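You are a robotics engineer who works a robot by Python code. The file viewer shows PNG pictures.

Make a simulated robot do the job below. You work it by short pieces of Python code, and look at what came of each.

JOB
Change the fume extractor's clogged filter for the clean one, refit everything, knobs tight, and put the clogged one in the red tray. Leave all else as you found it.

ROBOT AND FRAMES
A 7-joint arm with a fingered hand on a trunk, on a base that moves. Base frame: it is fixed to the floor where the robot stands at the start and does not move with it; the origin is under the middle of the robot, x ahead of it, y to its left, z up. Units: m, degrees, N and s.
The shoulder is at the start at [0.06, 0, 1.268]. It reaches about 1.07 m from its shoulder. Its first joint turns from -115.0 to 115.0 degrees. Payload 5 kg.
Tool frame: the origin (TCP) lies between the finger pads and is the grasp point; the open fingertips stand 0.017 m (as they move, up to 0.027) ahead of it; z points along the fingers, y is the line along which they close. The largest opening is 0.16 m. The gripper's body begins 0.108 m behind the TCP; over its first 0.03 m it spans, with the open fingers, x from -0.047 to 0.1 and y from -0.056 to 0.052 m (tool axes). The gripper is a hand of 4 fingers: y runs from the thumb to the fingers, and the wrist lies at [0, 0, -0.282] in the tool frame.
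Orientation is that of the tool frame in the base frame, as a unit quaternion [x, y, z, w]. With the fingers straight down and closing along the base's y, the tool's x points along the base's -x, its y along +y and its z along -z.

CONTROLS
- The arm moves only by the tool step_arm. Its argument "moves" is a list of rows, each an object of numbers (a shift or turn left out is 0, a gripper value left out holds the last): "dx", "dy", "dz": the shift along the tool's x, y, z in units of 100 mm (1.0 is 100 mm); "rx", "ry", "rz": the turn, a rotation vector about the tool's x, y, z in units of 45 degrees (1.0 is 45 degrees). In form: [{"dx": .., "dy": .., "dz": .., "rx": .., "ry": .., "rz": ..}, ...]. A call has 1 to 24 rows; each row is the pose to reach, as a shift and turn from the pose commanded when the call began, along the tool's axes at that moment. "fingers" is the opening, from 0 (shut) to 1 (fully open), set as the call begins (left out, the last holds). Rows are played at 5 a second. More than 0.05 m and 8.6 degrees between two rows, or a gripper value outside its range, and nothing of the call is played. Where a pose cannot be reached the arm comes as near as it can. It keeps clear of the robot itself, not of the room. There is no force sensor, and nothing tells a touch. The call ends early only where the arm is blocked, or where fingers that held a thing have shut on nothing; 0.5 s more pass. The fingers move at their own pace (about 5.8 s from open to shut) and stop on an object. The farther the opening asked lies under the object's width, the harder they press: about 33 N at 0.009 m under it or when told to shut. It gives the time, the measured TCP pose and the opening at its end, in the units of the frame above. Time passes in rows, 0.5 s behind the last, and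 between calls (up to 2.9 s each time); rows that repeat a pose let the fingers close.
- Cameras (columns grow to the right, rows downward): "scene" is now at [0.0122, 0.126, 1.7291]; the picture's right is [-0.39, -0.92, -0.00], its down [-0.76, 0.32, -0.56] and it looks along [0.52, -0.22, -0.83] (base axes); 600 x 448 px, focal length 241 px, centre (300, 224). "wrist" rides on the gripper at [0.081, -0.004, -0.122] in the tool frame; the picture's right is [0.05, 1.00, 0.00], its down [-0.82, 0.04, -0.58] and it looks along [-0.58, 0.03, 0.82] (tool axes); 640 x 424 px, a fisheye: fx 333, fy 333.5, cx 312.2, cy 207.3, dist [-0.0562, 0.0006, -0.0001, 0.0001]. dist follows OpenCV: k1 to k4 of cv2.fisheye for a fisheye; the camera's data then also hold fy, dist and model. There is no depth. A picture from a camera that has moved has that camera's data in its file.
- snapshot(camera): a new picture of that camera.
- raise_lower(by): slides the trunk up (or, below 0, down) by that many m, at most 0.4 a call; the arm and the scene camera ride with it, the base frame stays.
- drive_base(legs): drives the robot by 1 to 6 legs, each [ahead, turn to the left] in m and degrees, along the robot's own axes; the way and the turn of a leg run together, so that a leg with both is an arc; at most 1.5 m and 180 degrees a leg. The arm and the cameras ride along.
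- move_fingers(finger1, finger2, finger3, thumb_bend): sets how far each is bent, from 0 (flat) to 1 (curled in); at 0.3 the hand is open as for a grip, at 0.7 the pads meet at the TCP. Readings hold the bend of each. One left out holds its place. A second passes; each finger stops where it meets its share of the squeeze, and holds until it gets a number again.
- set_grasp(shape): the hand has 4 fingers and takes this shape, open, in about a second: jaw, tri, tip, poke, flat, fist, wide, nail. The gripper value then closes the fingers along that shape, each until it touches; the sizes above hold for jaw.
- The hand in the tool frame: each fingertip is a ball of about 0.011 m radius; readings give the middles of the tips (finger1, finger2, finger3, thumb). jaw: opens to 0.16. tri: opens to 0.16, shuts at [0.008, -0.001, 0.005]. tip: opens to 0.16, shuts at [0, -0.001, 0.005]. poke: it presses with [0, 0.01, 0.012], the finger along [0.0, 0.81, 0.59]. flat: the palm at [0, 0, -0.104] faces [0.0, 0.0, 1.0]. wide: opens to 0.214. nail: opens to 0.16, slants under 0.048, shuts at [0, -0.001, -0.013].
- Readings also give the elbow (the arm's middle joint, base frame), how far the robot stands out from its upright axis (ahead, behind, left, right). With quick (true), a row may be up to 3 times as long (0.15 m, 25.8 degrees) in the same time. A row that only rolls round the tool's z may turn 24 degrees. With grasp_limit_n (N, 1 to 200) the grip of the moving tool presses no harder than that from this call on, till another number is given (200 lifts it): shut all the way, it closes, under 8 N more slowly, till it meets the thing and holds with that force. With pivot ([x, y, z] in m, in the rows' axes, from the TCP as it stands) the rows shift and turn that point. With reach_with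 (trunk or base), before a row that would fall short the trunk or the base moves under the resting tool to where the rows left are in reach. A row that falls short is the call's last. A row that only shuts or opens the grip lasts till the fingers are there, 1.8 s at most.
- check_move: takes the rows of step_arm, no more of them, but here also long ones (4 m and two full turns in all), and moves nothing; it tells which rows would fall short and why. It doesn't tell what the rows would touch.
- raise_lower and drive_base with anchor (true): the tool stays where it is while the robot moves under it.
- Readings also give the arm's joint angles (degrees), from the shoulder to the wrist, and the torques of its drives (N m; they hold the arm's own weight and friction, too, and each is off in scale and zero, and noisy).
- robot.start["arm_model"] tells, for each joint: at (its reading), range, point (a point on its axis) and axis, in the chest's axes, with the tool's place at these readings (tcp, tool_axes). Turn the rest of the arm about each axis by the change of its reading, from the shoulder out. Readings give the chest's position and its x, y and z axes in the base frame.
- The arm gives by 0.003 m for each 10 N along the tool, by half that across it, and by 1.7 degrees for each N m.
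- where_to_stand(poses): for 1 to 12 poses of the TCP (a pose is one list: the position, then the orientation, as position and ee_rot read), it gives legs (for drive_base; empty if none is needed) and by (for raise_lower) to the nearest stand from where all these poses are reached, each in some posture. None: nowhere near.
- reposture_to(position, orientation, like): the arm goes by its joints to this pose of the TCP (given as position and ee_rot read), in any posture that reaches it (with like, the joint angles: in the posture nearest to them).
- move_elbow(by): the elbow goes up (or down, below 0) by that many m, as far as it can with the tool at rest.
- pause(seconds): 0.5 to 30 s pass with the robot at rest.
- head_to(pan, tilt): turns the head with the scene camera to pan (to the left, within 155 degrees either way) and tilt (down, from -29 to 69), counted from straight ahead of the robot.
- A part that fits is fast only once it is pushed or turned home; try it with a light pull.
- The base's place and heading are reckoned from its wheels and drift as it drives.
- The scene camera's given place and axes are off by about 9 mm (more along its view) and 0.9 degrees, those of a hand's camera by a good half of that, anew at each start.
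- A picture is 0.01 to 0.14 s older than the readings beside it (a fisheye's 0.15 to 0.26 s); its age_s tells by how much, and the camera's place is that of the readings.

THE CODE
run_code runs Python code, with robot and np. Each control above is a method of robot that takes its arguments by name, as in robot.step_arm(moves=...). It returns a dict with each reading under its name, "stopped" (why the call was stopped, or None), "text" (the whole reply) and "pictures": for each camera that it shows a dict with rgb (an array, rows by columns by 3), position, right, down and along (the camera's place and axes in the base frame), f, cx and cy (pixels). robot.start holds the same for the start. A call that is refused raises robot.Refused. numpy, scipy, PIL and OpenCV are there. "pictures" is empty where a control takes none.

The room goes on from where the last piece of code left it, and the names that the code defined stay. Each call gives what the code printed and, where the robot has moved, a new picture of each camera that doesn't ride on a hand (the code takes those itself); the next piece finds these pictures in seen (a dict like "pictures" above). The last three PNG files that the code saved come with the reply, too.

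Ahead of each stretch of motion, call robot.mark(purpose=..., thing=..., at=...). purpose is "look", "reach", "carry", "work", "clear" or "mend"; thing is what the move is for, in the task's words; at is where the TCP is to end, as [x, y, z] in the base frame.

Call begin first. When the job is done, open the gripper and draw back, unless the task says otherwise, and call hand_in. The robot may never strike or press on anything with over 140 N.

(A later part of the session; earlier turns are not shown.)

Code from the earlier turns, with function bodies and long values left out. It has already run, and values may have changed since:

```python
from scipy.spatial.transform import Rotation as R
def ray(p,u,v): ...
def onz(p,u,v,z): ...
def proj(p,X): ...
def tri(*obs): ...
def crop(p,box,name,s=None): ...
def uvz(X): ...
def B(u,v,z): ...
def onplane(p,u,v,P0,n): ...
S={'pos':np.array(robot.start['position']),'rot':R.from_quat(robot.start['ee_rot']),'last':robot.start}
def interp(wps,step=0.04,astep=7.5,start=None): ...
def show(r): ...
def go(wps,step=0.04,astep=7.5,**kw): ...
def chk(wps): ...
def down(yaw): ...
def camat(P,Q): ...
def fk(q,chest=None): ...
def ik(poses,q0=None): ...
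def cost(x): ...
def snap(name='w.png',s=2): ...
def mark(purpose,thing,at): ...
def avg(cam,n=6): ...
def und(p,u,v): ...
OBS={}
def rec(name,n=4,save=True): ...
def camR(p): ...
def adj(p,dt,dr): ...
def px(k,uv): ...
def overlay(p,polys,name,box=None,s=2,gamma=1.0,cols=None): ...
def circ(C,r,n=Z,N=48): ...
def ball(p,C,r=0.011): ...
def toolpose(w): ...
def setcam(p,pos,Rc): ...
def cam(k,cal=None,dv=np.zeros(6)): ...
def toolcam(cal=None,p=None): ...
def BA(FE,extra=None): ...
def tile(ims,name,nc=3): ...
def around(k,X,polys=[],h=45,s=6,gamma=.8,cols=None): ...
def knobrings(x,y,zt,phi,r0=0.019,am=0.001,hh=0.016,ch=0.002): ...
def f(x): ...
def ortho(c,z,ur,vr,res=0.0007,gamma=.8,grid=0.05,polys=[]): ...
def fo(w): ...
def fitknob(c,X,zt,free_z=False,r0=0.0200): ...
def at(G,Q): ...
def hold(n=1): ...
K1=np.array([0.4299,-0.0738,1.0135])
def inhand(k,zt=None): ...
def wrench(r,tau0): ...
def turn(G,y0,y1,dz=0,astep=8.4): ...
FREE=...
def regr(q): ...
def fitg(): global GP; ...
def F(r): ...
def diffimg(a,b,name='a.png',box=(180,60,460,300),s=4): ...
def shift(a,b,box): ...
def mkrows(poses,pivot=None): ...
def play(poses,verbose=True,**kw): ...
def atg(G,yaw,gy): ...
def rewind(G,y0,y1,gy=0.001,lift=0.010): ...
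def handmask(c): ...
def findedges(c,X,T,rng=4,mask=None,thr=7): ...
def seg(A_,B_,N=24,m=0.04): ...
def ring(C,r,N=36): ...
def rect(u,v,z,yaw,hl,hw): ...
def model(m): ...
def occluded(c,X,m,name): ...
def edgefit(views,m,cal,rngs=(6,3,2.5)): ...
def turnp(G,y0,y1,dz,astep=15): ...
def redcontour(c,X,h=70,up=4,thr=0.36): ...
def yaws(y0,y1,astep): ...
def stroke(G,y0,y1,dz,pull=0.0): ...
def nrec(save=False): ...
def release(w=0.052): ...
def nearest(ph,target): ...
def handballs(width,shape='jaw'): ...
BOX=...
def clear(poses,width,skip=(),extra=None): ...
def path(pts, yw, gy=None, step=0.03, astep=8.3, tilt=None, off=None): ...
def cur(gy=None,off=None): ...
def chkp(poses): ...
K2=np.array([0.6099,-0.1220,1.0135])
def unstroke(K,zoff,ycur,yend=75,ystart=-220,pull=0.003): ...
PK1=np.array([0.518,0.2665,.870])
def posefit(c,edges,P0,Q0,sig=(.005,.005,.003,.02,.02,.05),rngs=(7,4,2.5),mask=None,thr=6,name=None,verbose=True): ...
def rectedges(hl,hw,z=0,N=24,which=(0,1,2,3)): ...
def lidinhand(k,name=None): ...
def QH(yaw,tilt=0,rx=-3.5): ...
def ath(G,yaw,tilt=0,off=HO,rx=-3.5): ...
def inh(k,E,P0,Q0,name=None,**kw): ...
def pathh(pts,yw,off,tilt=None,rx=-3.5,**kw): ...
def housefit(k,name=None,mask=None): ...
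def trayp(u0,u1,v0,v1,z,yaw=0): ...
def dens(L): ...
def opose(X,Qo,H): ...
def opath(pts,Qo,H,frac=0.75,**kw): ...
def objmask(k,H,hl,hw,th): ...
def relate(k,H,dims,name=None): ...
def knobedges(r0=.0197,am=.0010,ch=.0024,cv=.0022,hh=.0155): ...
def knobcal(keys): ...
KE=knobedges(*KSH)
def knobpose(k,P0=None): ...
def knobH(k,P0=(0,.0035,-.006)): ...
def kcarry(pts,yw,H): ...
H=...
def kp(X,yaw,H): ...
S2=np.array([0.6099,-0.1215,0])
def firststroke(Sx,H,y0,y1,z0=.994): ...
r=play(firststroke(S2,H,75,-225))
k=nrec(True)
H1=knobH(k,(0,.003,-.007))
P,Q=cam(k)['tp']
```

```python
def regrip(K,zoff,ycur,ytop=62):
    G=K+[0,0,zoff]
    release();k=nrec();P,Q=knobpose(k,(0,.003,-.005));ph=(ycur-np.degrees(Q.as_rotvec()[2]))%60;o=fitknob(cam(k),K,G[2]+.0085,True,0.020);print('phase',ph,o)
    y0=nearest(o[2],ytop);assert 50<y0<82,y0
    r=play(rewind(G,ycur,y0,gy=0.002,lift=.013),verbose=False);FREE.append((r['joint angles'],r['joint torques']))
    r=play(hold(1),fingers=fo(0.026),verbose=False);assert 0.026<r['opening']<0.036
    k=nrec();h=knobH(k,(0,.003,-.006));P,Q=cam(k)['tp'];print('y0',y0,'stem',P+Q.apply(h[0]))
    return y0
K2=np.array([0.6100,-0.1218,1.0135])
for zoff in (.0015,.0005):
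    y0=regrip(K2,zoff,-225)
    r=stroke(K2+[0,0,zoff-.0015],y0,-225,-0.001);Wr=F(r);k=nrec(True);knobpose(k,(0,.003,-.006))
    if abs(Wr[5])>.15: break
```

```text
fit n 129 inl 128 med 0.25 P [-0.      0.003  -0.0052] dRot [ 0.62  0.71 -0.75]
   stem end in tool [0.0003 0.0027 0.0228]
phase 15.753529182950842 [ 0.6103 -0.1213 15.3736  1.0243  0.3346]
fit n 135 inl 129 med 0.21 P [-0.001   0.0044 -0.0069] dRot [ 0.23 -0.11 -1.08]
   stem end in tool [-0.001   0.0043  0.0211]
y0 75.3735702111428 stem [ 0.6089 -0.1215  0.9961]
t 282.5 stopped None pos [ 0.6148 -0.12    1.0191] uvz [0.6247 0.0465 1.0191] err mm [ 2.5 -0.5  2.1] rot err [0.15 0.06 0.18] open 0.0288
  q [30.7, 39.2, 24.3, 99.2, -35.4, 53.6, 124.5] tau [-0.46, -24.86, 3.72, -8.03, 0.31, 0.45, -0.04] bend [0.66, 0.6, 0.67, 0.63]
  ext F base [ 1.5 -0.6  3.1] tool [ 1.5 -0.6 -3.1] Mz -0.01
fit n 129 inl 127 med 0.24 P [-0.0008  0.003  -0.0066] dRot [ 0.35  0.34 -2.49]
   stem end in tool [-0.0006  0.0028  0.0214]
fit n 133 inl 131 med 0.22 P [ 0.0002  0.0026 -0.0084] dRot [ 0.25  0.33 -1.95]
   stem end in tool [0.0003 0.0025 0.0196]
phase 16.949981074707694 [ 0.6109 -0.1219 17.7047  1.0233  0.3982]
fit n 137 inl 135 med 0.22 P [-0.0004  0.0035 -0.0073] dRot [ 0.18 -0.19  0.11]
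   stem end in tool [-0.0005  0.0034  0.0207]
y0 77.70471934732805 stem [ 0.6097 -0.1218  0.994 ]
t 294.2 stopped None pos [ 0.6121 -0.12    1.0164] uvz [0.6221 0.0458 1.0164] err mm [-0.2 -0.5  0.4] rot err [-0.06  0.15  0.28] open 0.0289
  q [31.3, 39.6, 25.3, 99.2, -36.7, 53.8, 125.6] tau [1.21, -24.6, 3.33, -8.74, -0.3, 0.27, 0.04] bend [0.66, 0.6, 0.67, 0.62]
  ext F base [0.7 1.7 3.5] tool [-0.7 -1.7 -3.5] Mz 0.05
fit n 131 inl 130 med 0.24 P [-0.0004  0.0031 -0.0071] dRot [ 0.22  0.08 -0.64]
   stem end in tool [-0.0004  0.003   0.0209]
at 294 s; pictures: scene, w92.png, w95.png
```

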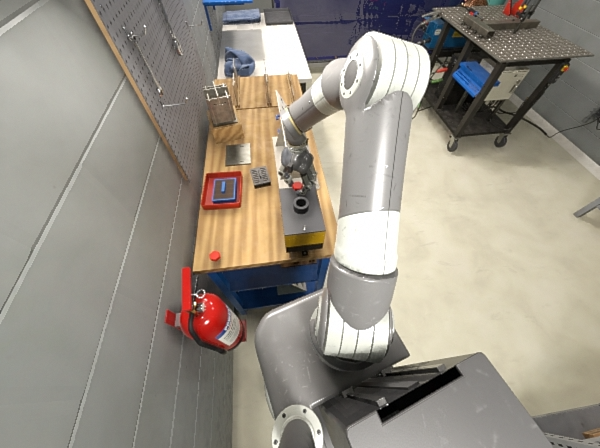

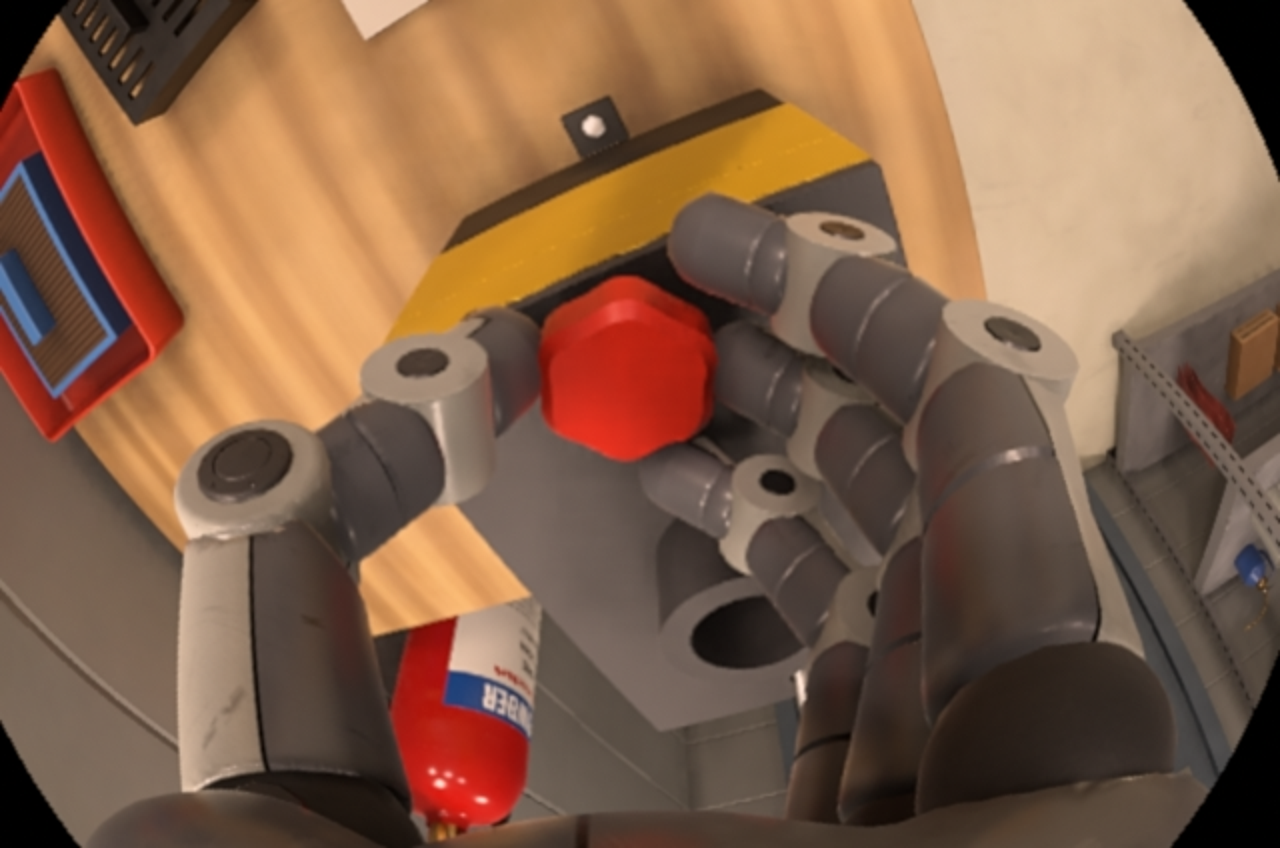

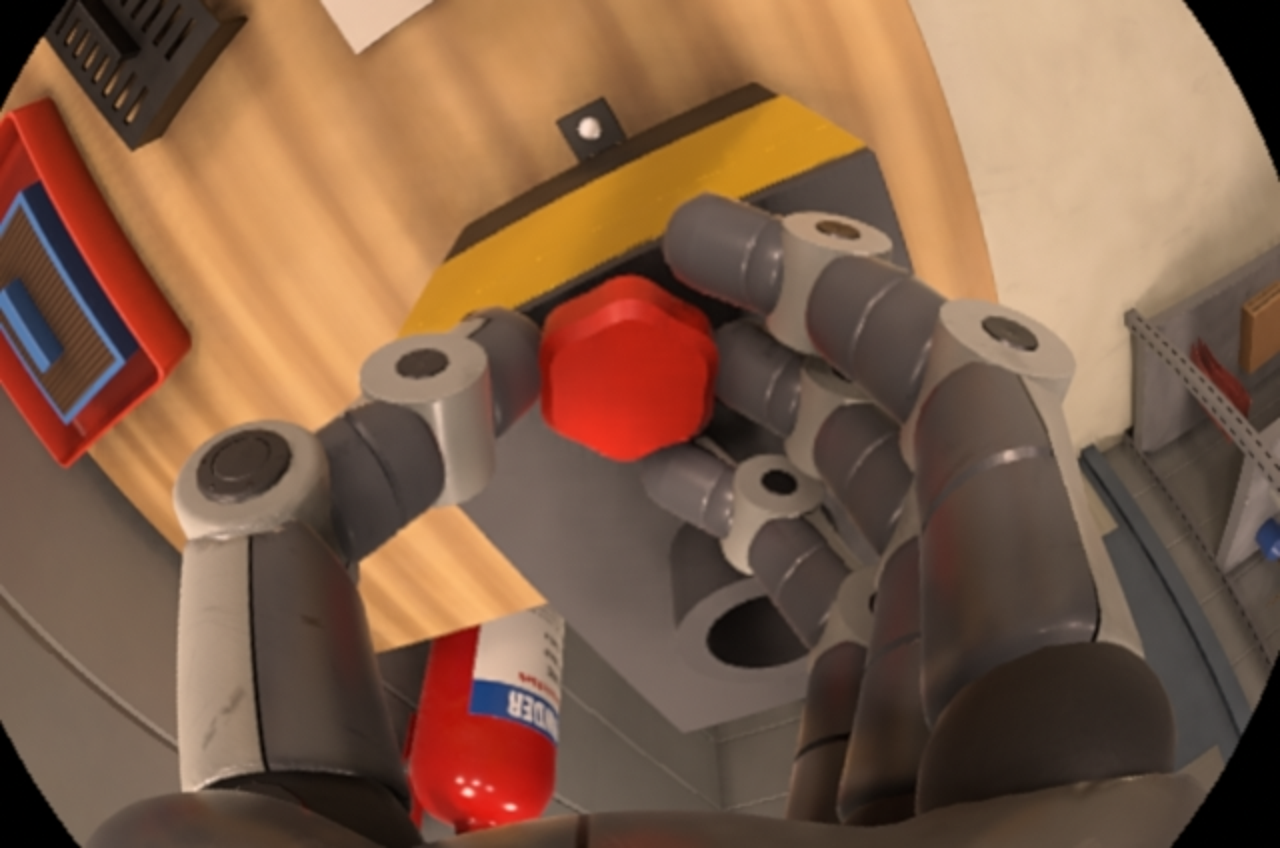

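```python
def tstep(G,ya,yb):
    n=max(2,int(np.ceil(abs(yb-ya)/8.2)))
    r=play([at(G,y) for y in np.linspace(ya,yb,n+1)[1:]],verbose=False);k=nrec()
    best=None
    for z0 in (0,-10,-20):
        P,Q=posefit(toolcam(p=OBS[k]),KE,np.array([0,.003,-.0065]),R.from_euler('z',z0,degrees=True),sig=(.003,.003,.003,.02,.02,.2),rngs=(3.5,2.5,1.5),thr=3,verbose=False)
        X=np.vstack([e[0] for e in KE]);T=np.vstack([e[1] for e in KE]);ok,q,nn=findedges(toolcam(p=OBS[k]),P+Q.apply(X),Q.apply(T),1.5,None,3);e=abs(((proj(toolcam(),P+Q.apply(X))-q)*nn).sum(1));sc_=(ok&(e<.6)).sum()
        if best is None or sc_>best[0]: best=(sc_,P,np.degrees(Q.as_rotvec()[2]))
    print('yaw',round(yb,1),'tau7',r['joint torques'][6],'slip',round(best[2],1),best[1],'yawerr',np.degrees((S['rot'].inv()*R.from_quat(r['ee_rot'])).as_rotvec()[2]).round(2),'open',r['opening'],end='');F(r)
    return r['joint torques'][6],best[2]
y0=regrip(K2,0,-225);G=K2+[0,0,-.0015];y=y0
for dy in (32,32,32,32,32,16,12,12,12,12,16,16,16):
    tq,sl=tstep(G,y,y-dy);y-=dy
    if abs(tq)>.18 or sl<-6: break
k=nrec(True)
```

```text
fit n 128 inl 128 med 0.23 P [-0.0005  0.0028 -0.0084] dRot [ 0.56  0.37 -0.21]
   stem end in tool [-0.0003  0.0025  0.0196]
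phase 15.209100555423163 [ 0.6096 -0.122  14.9602  1.0213  0.499 ]
fit n 138 inl 132 med 0.23 P [-0.0011  0.0043 -0.0073] dRot [ 0.22 -0.05 -0.71]
   stem end in tool [-0.0011  0.0042  0.0207]
y0 74.96022397804616 stem [ 0.6099 -0.1222  0.9929]
yaw 43.0 tau7 0.0 slip -1.3 [-0.0007  0.0045 -0.0062] yawerr 0.14 open 0.0286  ext F base [-2.6 -2.2  3.3] tool [ 3.4  0.2 -3.3] Mz 0.02
yaw 11.0 tau7 -0.03 slip -2.0 [-0.0004  0.0035 -0.0057] yawerr 0.18 open 0.0282  ext F base [-4.1 -0.3  2.7] tool [ 4.1  0.5 -2.7] Mz -0.02
yaw -21.0 tau7 0.02 slip -1.6 [-0.0008  0.0033 -0.0058] yawerr -0.06 open 0.0283  ext F base [-2.5  1.2  2.7] tool [ 2.8  0.2 -2.7] Mz 0.03
yaw -53.0 tau7 0.03 slip -1.4 [-0.0008  0.0033 -0.006 ] yawerr -0.06 open 0.0283  ext F base [-2.3  2.7  2.8] tool [ 3.6 -0.2 -2.8] Mz 0.05
yaw -85.0 tau7 0.0 slip -1.9 [-0.0006  0.0033 -0.0058] yawerr 0.02 open 0.0283  ext F base [-0.2  3.9  2.4] tool [ 3.9  0.1 -2.4] Mz 0.02
yaw -101.0 tau7 0.05 slip -1.8 [-0.0006  0.0032 -0.006 ] yawerr -0.17 open 0.0283  ext F base [0.7 4.4 3.3] tool [ 4.5 -0.1 -3.3] Mz 0.07
yaw -113.0 tau7 0.02 slip -2.1 [-0.0006  0.0032 -0.006 ] yawerr -0.04 open 0.0283  ext F base [2.1 3.5 2.1] tool [ 4.   0.6 -2.1] Mz 0.04
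yaw -125.0 tau7 0.05 slip -2.1 [-0.0005  0.0032 -0.0061] yawerr 0.09 open 0.0283  ext F base [2.8 3.3 1.7] tool [ 4.4  0.4 -1.7] Mz 0.06
yaw -137.0 tau7 0.1 slip -2.4 [-0.0005  0.0032 -0.0062] yawerr -0.11 open 0.0283  ext F base [2.1 2.9 3. ] tool [ 3.6 -0.7 -3. ] Mz 0.12
yaw -149.0 tau7 0.09 slip -3.3 [-0.0005  0.0029 -0.0062] yawerr -0.14 open 0.0283  ext F base [4.7 1.9 0.2] tool [ 5.   0.8 -0.2] Mz 0.11
yaw -165.0 tau7 0.02 slip -14.9 [ 0.0015  0.0025 -0.0068] yawerr -0.1 open 0.0282  ext F base [-1.6 -0.6 -0.9] tool [-1.7  0.2  0.9] Mz 0.04
at 312 s; pictures: scene, w109.png
```

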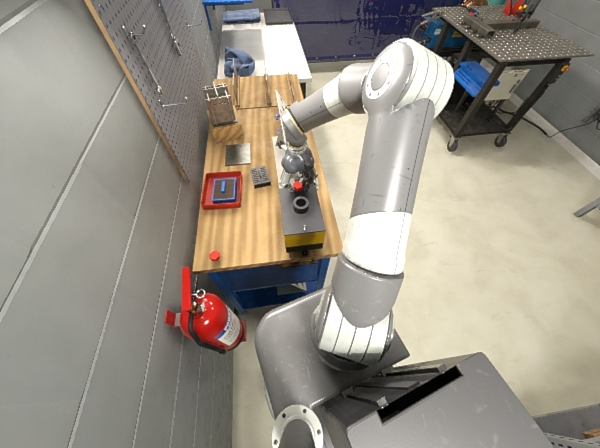

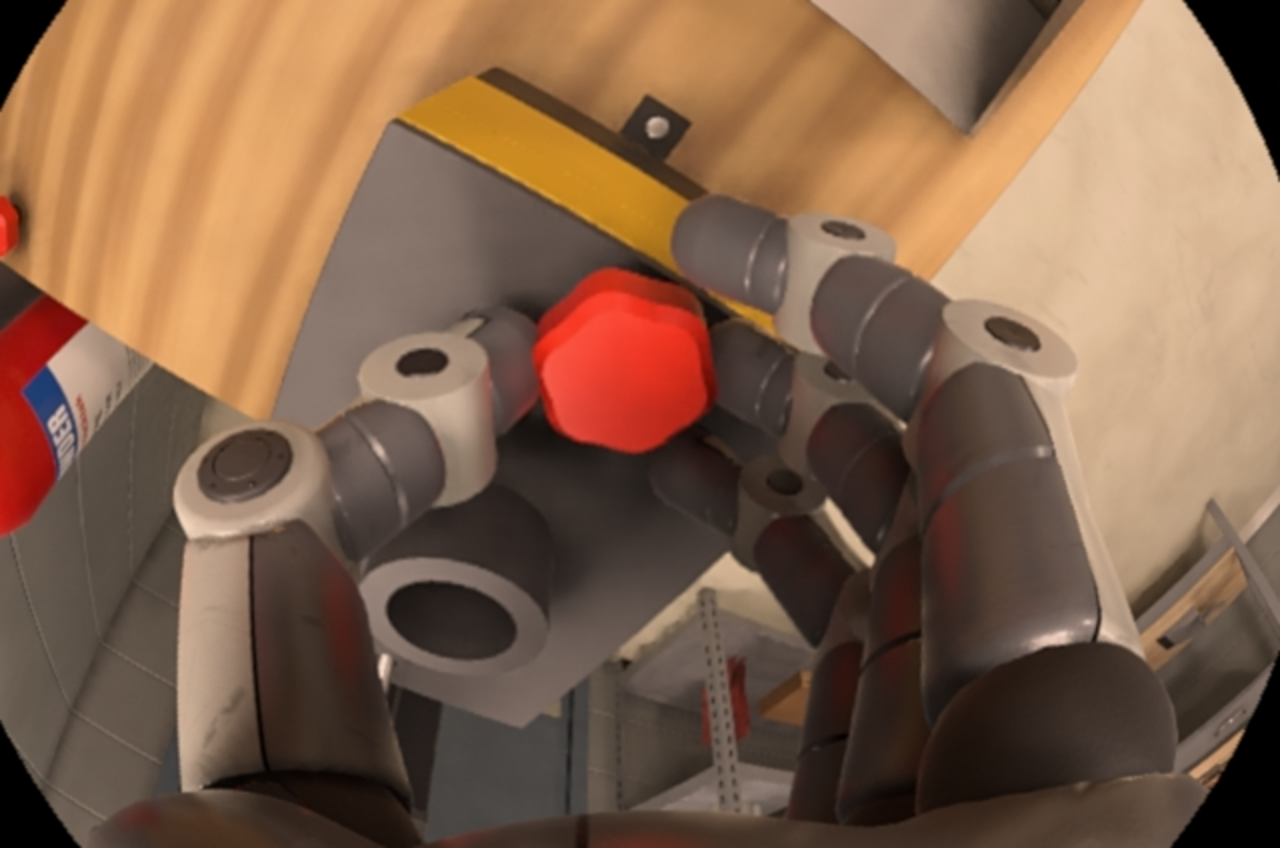

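```python
r=play(hold(1),fingers=0.0);F(r);print(r['fingertips']);k=nrec(True)
P,Q=posefit(toolcam(p=OBS[k]),KE,np.array([0.001,.003,-.0065]),R.from_euler('z',-15,degrees=True),sig=(.003,.003,.003,.02,.02,.2),rngs=(3.5,2.5,1.5),thr=3)
```

```text
t 312.5 stopped None pos [ 0.6085 -0.1151  1.0157] uvz [0.6173 0.0495 1.0157] err mm [-0.6  3.5 -0.8] rot err [-0.26  0.2  -0.21] open 0.0236
  q [40.4, 42.6, 37.9, 100.5, -49.2, 56.8, 73.2] tau [1.94, -28.4, 5.27, -12.9, -0.99, -0.76, 0.07] bend [0.72, 0.6, 0.72, 0.64]
  ext F base [-3.6  4.6 -2.7] tool [-2.3 -5.4  2.6] Mz 0.09
[[0.0298, 0.0084, 0.001], [-0.0002, 0.0316, 0.0067], [-0.0301, 0.0062, 0.001], [0.0003, -0.0237, 0.0032]]
fit n 77 inl 65 med 0.3 P [-0.0008  0.0051 -0.004 ] dRot [ 1.61 -1.98 -0.96]
at 313 s; pictures: scene, w110.png
```

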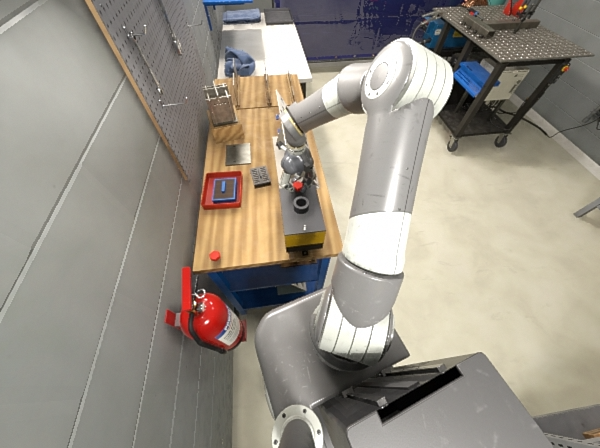

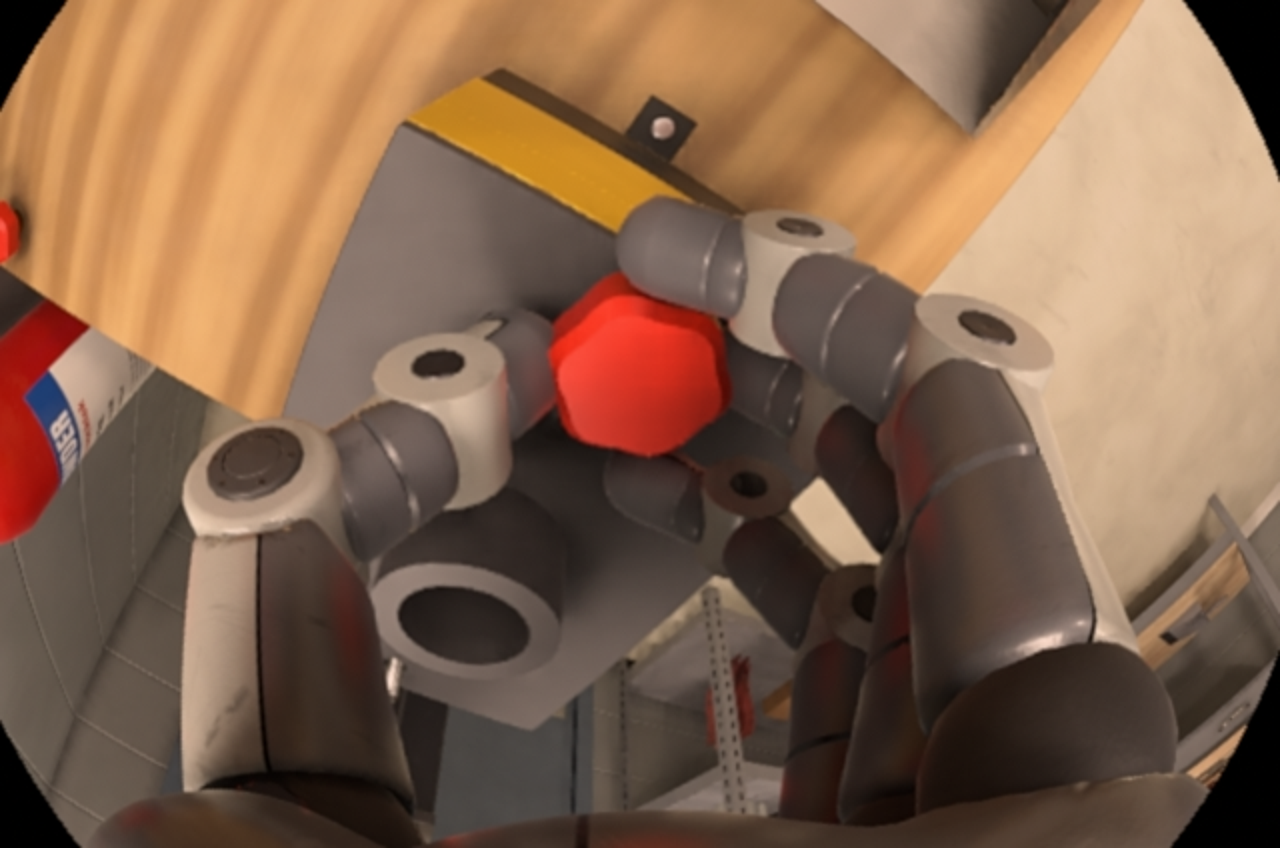

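```python
def slipof(k,guess):
    best=None;tcm=toolcam(p=OBS[k]);X=np.vstack([e[0] for e in KE]);T=np.vstack([e[1] for e in KE])
    for z0 in guess:
        for y_ in (.003,.0055):
            z0=(z0+30)%60-30
            P,Q=posefit(tcm,KE,np.array([0,y_,-.0065]),R.from_euler('z',z0,degrees=True),sig=(.003,.003,.0015,.01,.01,.2),rngs=(4,2.5,1.5),thr=3,verbose=False)
            ok,q,nn=findedges(tcm,P+Q.apply(X),Q.apply(T),1.5,None,3);e=abs(((proj(tcm,P+Q.apply(X))-q)*nn).sum(1));sc_=(ok&(e<.6)).sum()
            if best is None or sc_>best[0]: best=(sc_,P,np.degrees(Q.as_rotvec()[2]))
    return best
def tstep(G,ya,yb,guess=(0,-10,-20)):
    n=max(2,int(np.ceil(abs(yb-ya)/8.2)))
    r=play([at(G,y) for y in np.linspace(ya,yb,n+1)[1:]],verbose=False);k=nrec(True);best=slipof(k,guess)
    print('yaw',round(yb,1),'tau7',r['joint torques'][6],'slip',round(best[2],1),'phase',round((yb-best[2])%60,1),best[0],best[1],'yawerr',np.degrees((S['rot'].inv()*R.from_quat(r['ee_rot'])).as_rotvec()[2]).round(2),'open',r['opening'],end='');F(r)
    return r['joint torques'][6],best[2]
GO=np.array([0,0.005,0.0045])
tq,sl=tstep(G,-165,-175,(-15,-20,-25))
```

```text
yaw -175 tau7 0.13 slip -16.8 phase 21.8 110 [ 0.0011  0.006  -0.0074] yawerr -0.16 open 0.0233  ext F base [-3.7  3.4 -1.6] tool [-3.4 -3.7  1.5] Mz 0.15
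at 313 s; pictures: scene, w111.png
```

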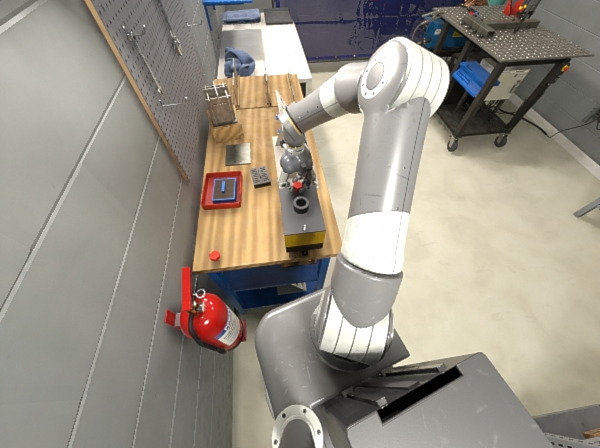

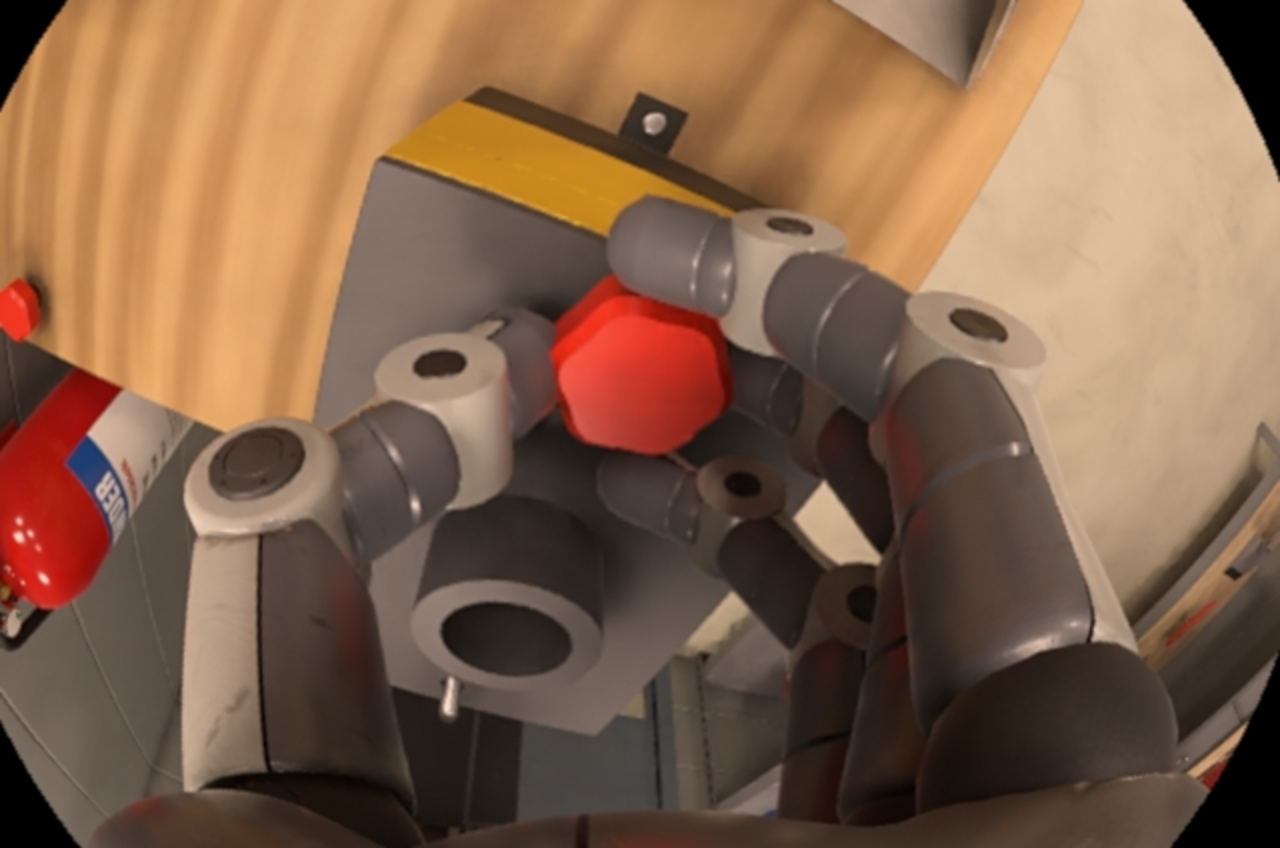

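```python
GO=np.array([0.0007,0.006,0.0045]);y=-175;s0=sl
for dy in (12,12,12,12,12,12):
    tq,sl=tstep(G,y,y-dy,(sl,sl-6,sl-12));y-=dy
    if abs(tq)>.33 or abs((sl-s0+30)%60-30)>6: break
```

```text
yaw -187 tau7 0.27 slip -17.6 phase 10.6 109 [ 0.001   0.0066 -0.0072] yawerr -0.46 open 0.0228  ext F base [-0.7  1.6 -3.2] tool [-0.9 -1.5  3.2] Mz 0.29
yaw -199 tau7 0.37 slip -19.9 phase 0.9 108 [ 0.0011  0.007  -0.0072] yawerr -0.58 open 0.0225  ext F base [-2.2  2.  -4.4] tool [-2.8 -1.2  4.4] Mz 0.42
at 315 s; pictures: scene, w112.png, w113.png
```

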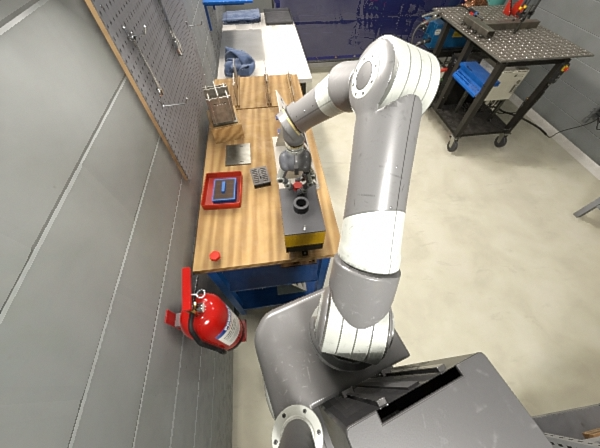

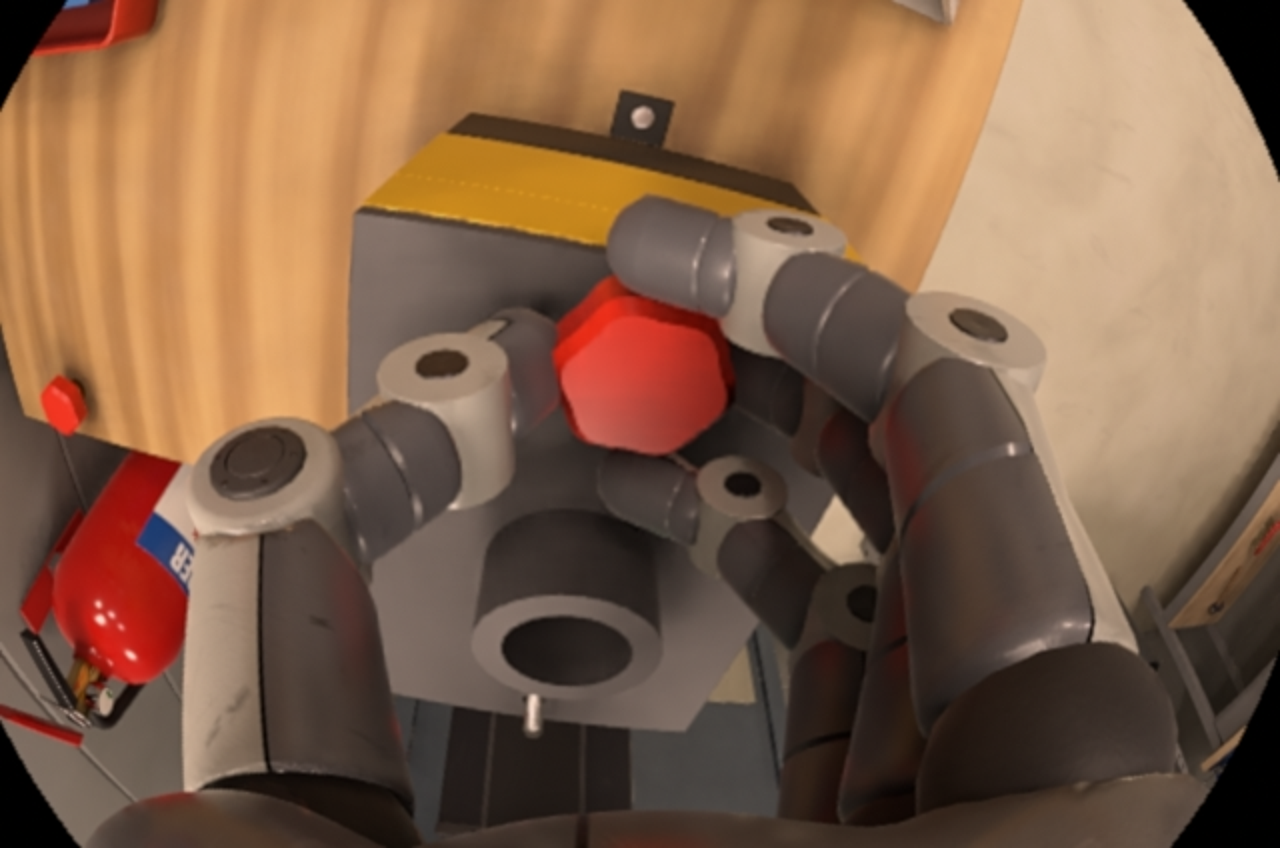

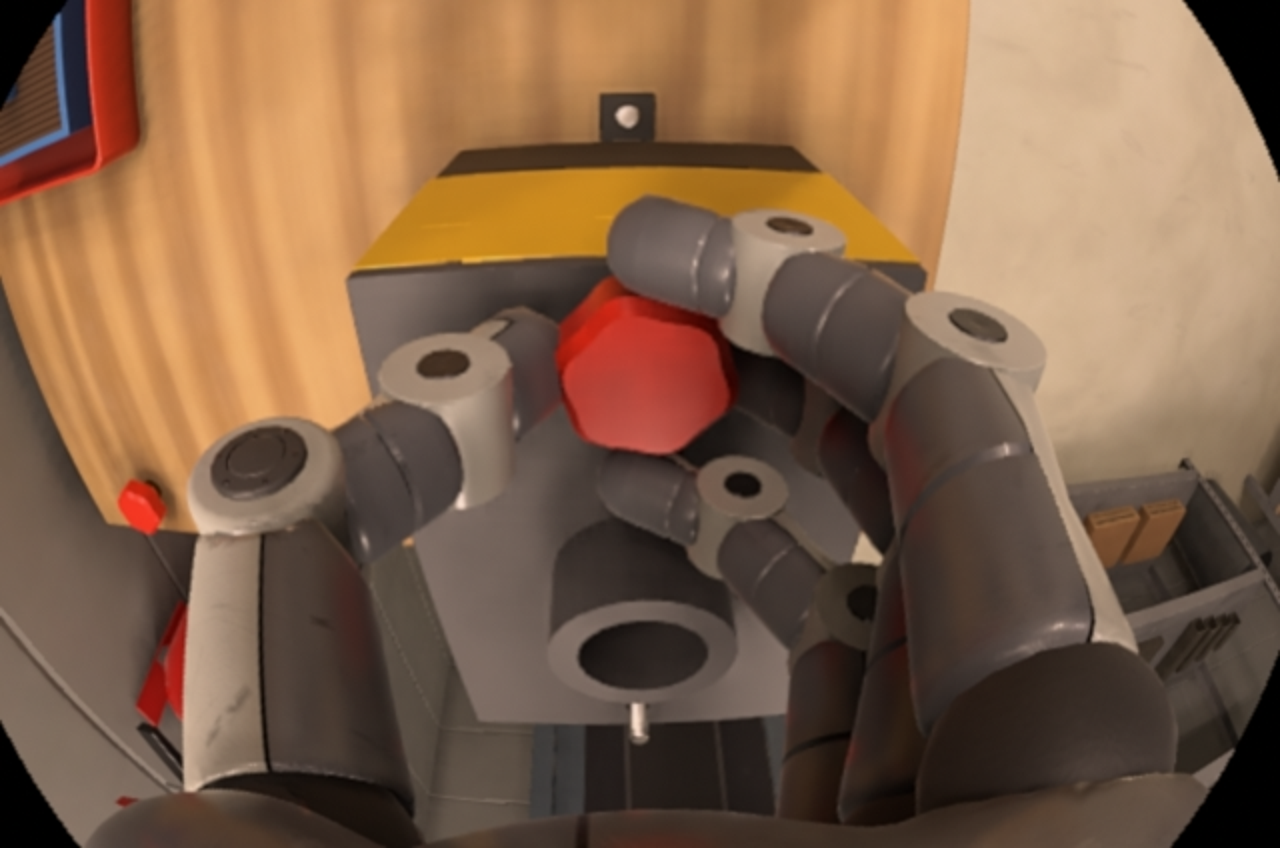

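```python
mark('clear','far knob',K2+[0,0,.06])
release(.057);k=nrec(True);print(fitknob(cam(k),K2,1.021,True,.02));GO=np.array([0,0.0033,0.0045])
c0=cur(.002);YK=-185.6
ps=path([c0,c0+[0,0,.038],B(.56,.15,1.07),B(.47,.30,1.02),B(.432,.39,.945),PK1+[0,0,.04]],[y,y,-196,-190,YK,YK],gy=.002,step=.028)
print(len(ps),clear(ps,.057))
if chkp(ps):
    mark('reach','near knob',PK1+[0,0,.005]);r=play(ps);k=nrec(True);print(k,fitknob(cam(k),PK1,.8775),PK1)
```

```text
[ 0.6103 -0.1215  3.6705  1.0218  0.2583]
21 {'housing': 0.016, 'port': 0.024, 'wall': 0.033, 'lever': 0.044, 'plac': 0.032, 'knob1': 0.025}
every row is in reach
t 320.9 stopped None pos [0.5183 0.2687 0.9116] uvz [0.429  0.3959 0.9116] err mm [ 0.1  0.2 -2.9] rot err [0.   0.   0.02] open 0.0577
  q [-5.3, 50.0, 31.5, 105.1, -52.8, 43.0, 146.7] tau [0.19, -26.42, 6.31, -7.01, 0.08, 0.06, 0.04] bend [0.56, 0.56, 0.56, 0.55]
w115 [ 0.5189  0.2665 54.5615  0.0198  0.3493] [0.518  0.2665 0.87  ]
at 321 s; pictures: scene, w114.png, w115.png
```

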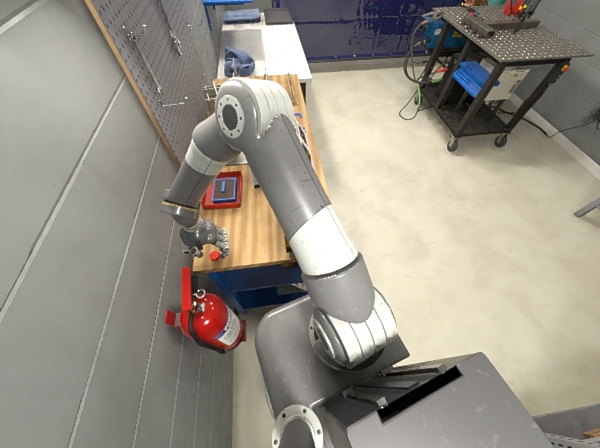

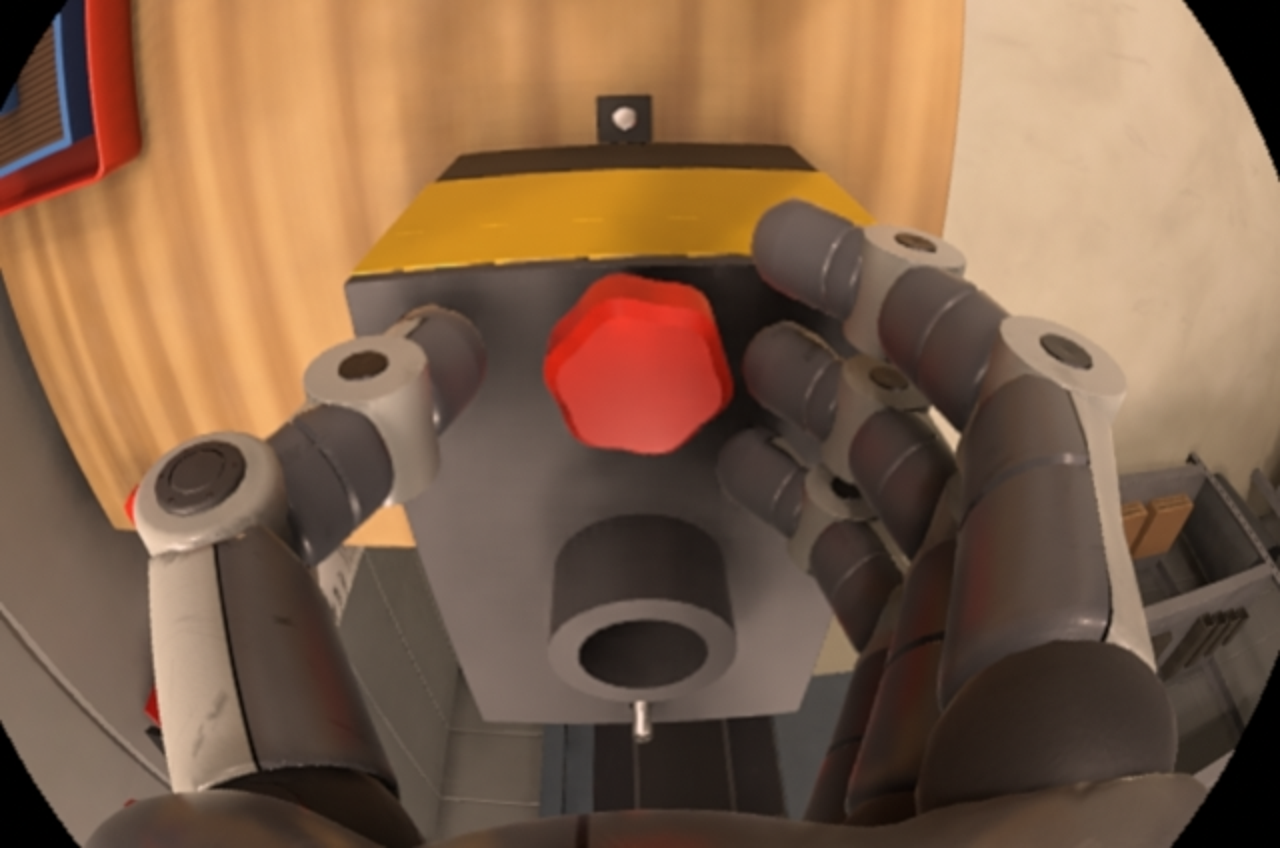

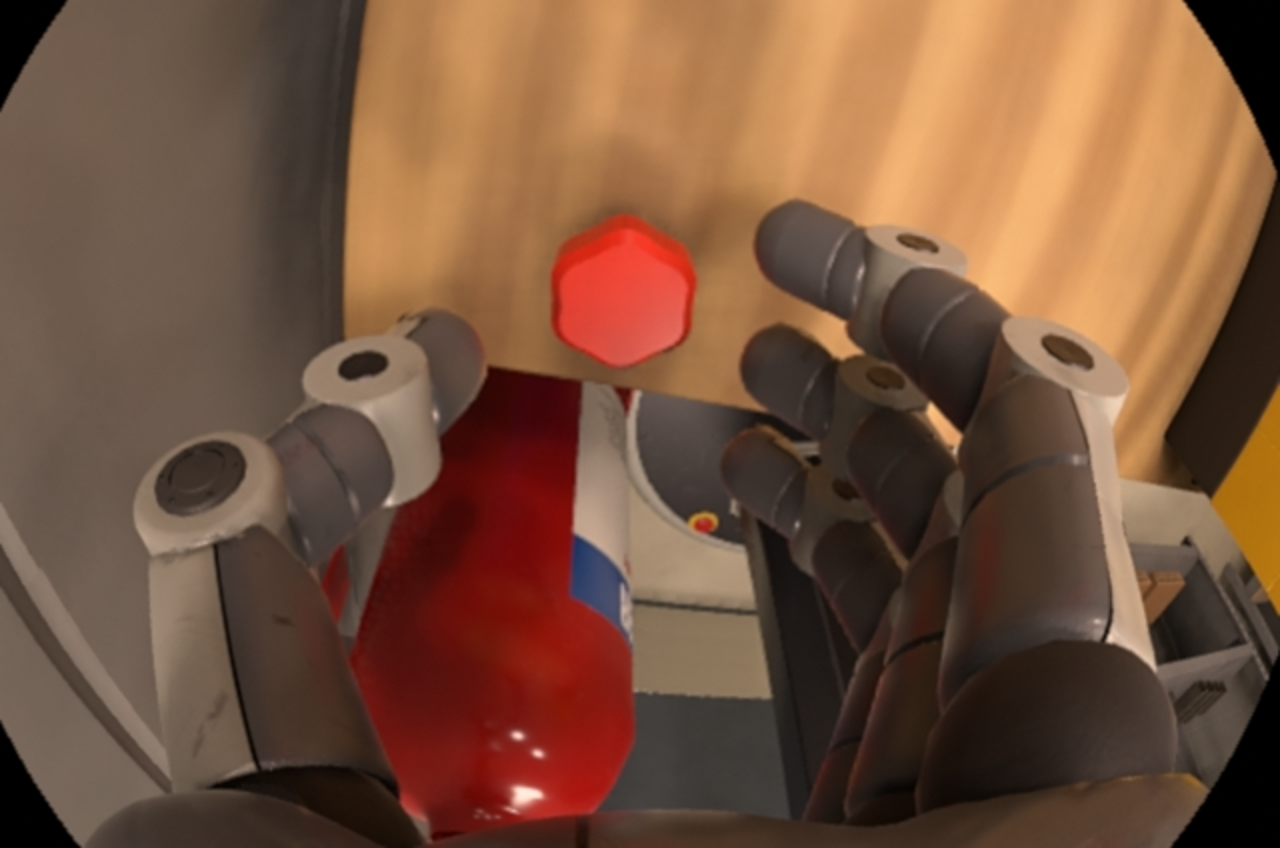

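```python
PK1=np.array([0.5183,0.2663,.8705])
r=play(path([cur(0),PK1],[YK,YK],gy=0,step=.012),fingers=fo(.052));k=nrec();P,Q=knobpose(k,(0,0,-.007));assert abs(P[0])<.002 and abs(P[1])<.003
r=play(hold(1),fingers=fo(0.026));F(r);assert .026<r['opening']<.036
mark('carry','near knob',K1+[0,0,.009])
r=play([atg(PK1+[0,0,dz],YK,0) for dz in (.004,.012,.026,.042,.054)]);F(r);k=nrec(True);H=knobH(k,(0,.0035,-.007))
assert np.degrees(H[1].magnitude())<6
S1=np.array([0.4300,-0.0739,0]);del BOX['knob1']
ps=kcarry([cur(off=H[0]),B(.44,.32,.985),B(.437,.18,1.05),S1+[0,0,1.058]],[YK,-150,-40,75],H)
print(len(ps),clear(ps,.037))
if chkp(ps):
    r=play(ps);F(r);FREE.append((r['joint angles'],r['joint torques']));fitg();k=nrec(True);H=knobH(k,(0,.003,-.007));P,Q=cam(k)['tp'];print(k,P+Q.apply(H[0]))
    around(k,S1+[0,0,1.005],[circ(S1+[0,0,1.009],.004),circ(S1+[0,0,.993],.004)],h=30,s=12).save('a.png')
```

```text
t 322.4 stopped None pos [0.5191 0.2653 0.8738] uvz [0.4307 0.3929 0.8738] err mm [ 0.8 -1.  -1.2] rot err [ 0.   0.  -0.1] open 0.0512
  q [-7.4, 54.0, 28.3, 104.0, -53.9, 39.0, 149.2] tau [0.59, -27.0, 6.14, -6.91, 0.03, 0.06, 0.0] bend [0.57, 0.57, 0.57, 0.57]
fit n 135 inl 134 med 0.23 P [ 0.0003 -0.0002 -0.0064] dRot [ 0.1   0.41 -0.19]
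   stem end in tool [ 0.0005 -0.0002  0.0216]
t 323.5 stopped None pos [0.5193 0.2653 0.8739] uvz [0.4309 0.3929 0.8739] err mm [ 1.  -1.  -1.1] rot err [0.   0.   0.02] open 0.0291
  q [-7.4, 54.0, 28.3, 104.0, -53.9, 38.9, 149.3] tau [0.22, -26.91, 6.58, -6.75, 0.01, 0.13, -0.04] bend [0.69, 0.57, 0.7, 0.63]
  ext F base [-0.2 -0.2  0.1] tool [-0.1  0.2 -0.1] Mz -0.03
t 325.0 stopped None pos [0.5195 0.2663 0.9269] uvz [0.4308 0.3939 0.9269] err mm [ 1.2  0.  -2.1] rot err [ 0.11 -0.01 -0.1 ] open 0.0286
  q [-4.5, 48.3, 32.2, 105.7, -51.7, 44.1, 145.2] tau [0.1, -25.89, 6.61, -7.72, 0.1, 0.24, -0.07] bend [0.66, 0.59, 0.66, 0.63]
  ext F base [ 0.1  0.1 -0.5] tool [ 0.1 -0.1  0.5] Mz -0.04
fit n 130 inl 128 med 0.22 P [-0.0009  0.0044 -0.0075] dRot [ 2.59 -0.2   0.55]
   stem end in tool [-0.001   0.0031  0.0205]
35 {'housing': 0.066, 'port': 0.047, 'wall': 0.044, 'lever': 0.049}
every row is in reach
t 333.0 stopped None pos [ 0.4344 -0.0754  1.0804] uvz [0.4389 0.0419 1.0804] err mm [ 0.7  0.4 -0.6] rot err [0.02 0.13 0.21] open 0.0282
  q [80.0, 48.0, 85.9, 129.3, -75.9, 75.5, -147.6] tau [-0.47, -15.38, 10.31, -6.93, 0.17, 0.24, 0.07] bend [0.65, 0.6, 0.65, 0.63]
  ext F base [-0.2 -0.5  0. ] tool [ 0.5  0.1 -0. ] Mz 0.07
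grav res [0.3663 0.5595 0.2528 0.2797 0.0482 0.0604 0.0375]
fit n 138 inl 137 med 0.24 P [-0.001   0.0025 -0.0069] dRot [-0.02 -0.15 -0.06]
   stem end in tool [-0.0011  0.0025  0.0211]
w118 [ 0.4311 -0.0737  1.0572]
at 333 s; pictures: scene, w117.png, w118.png, a.png
```

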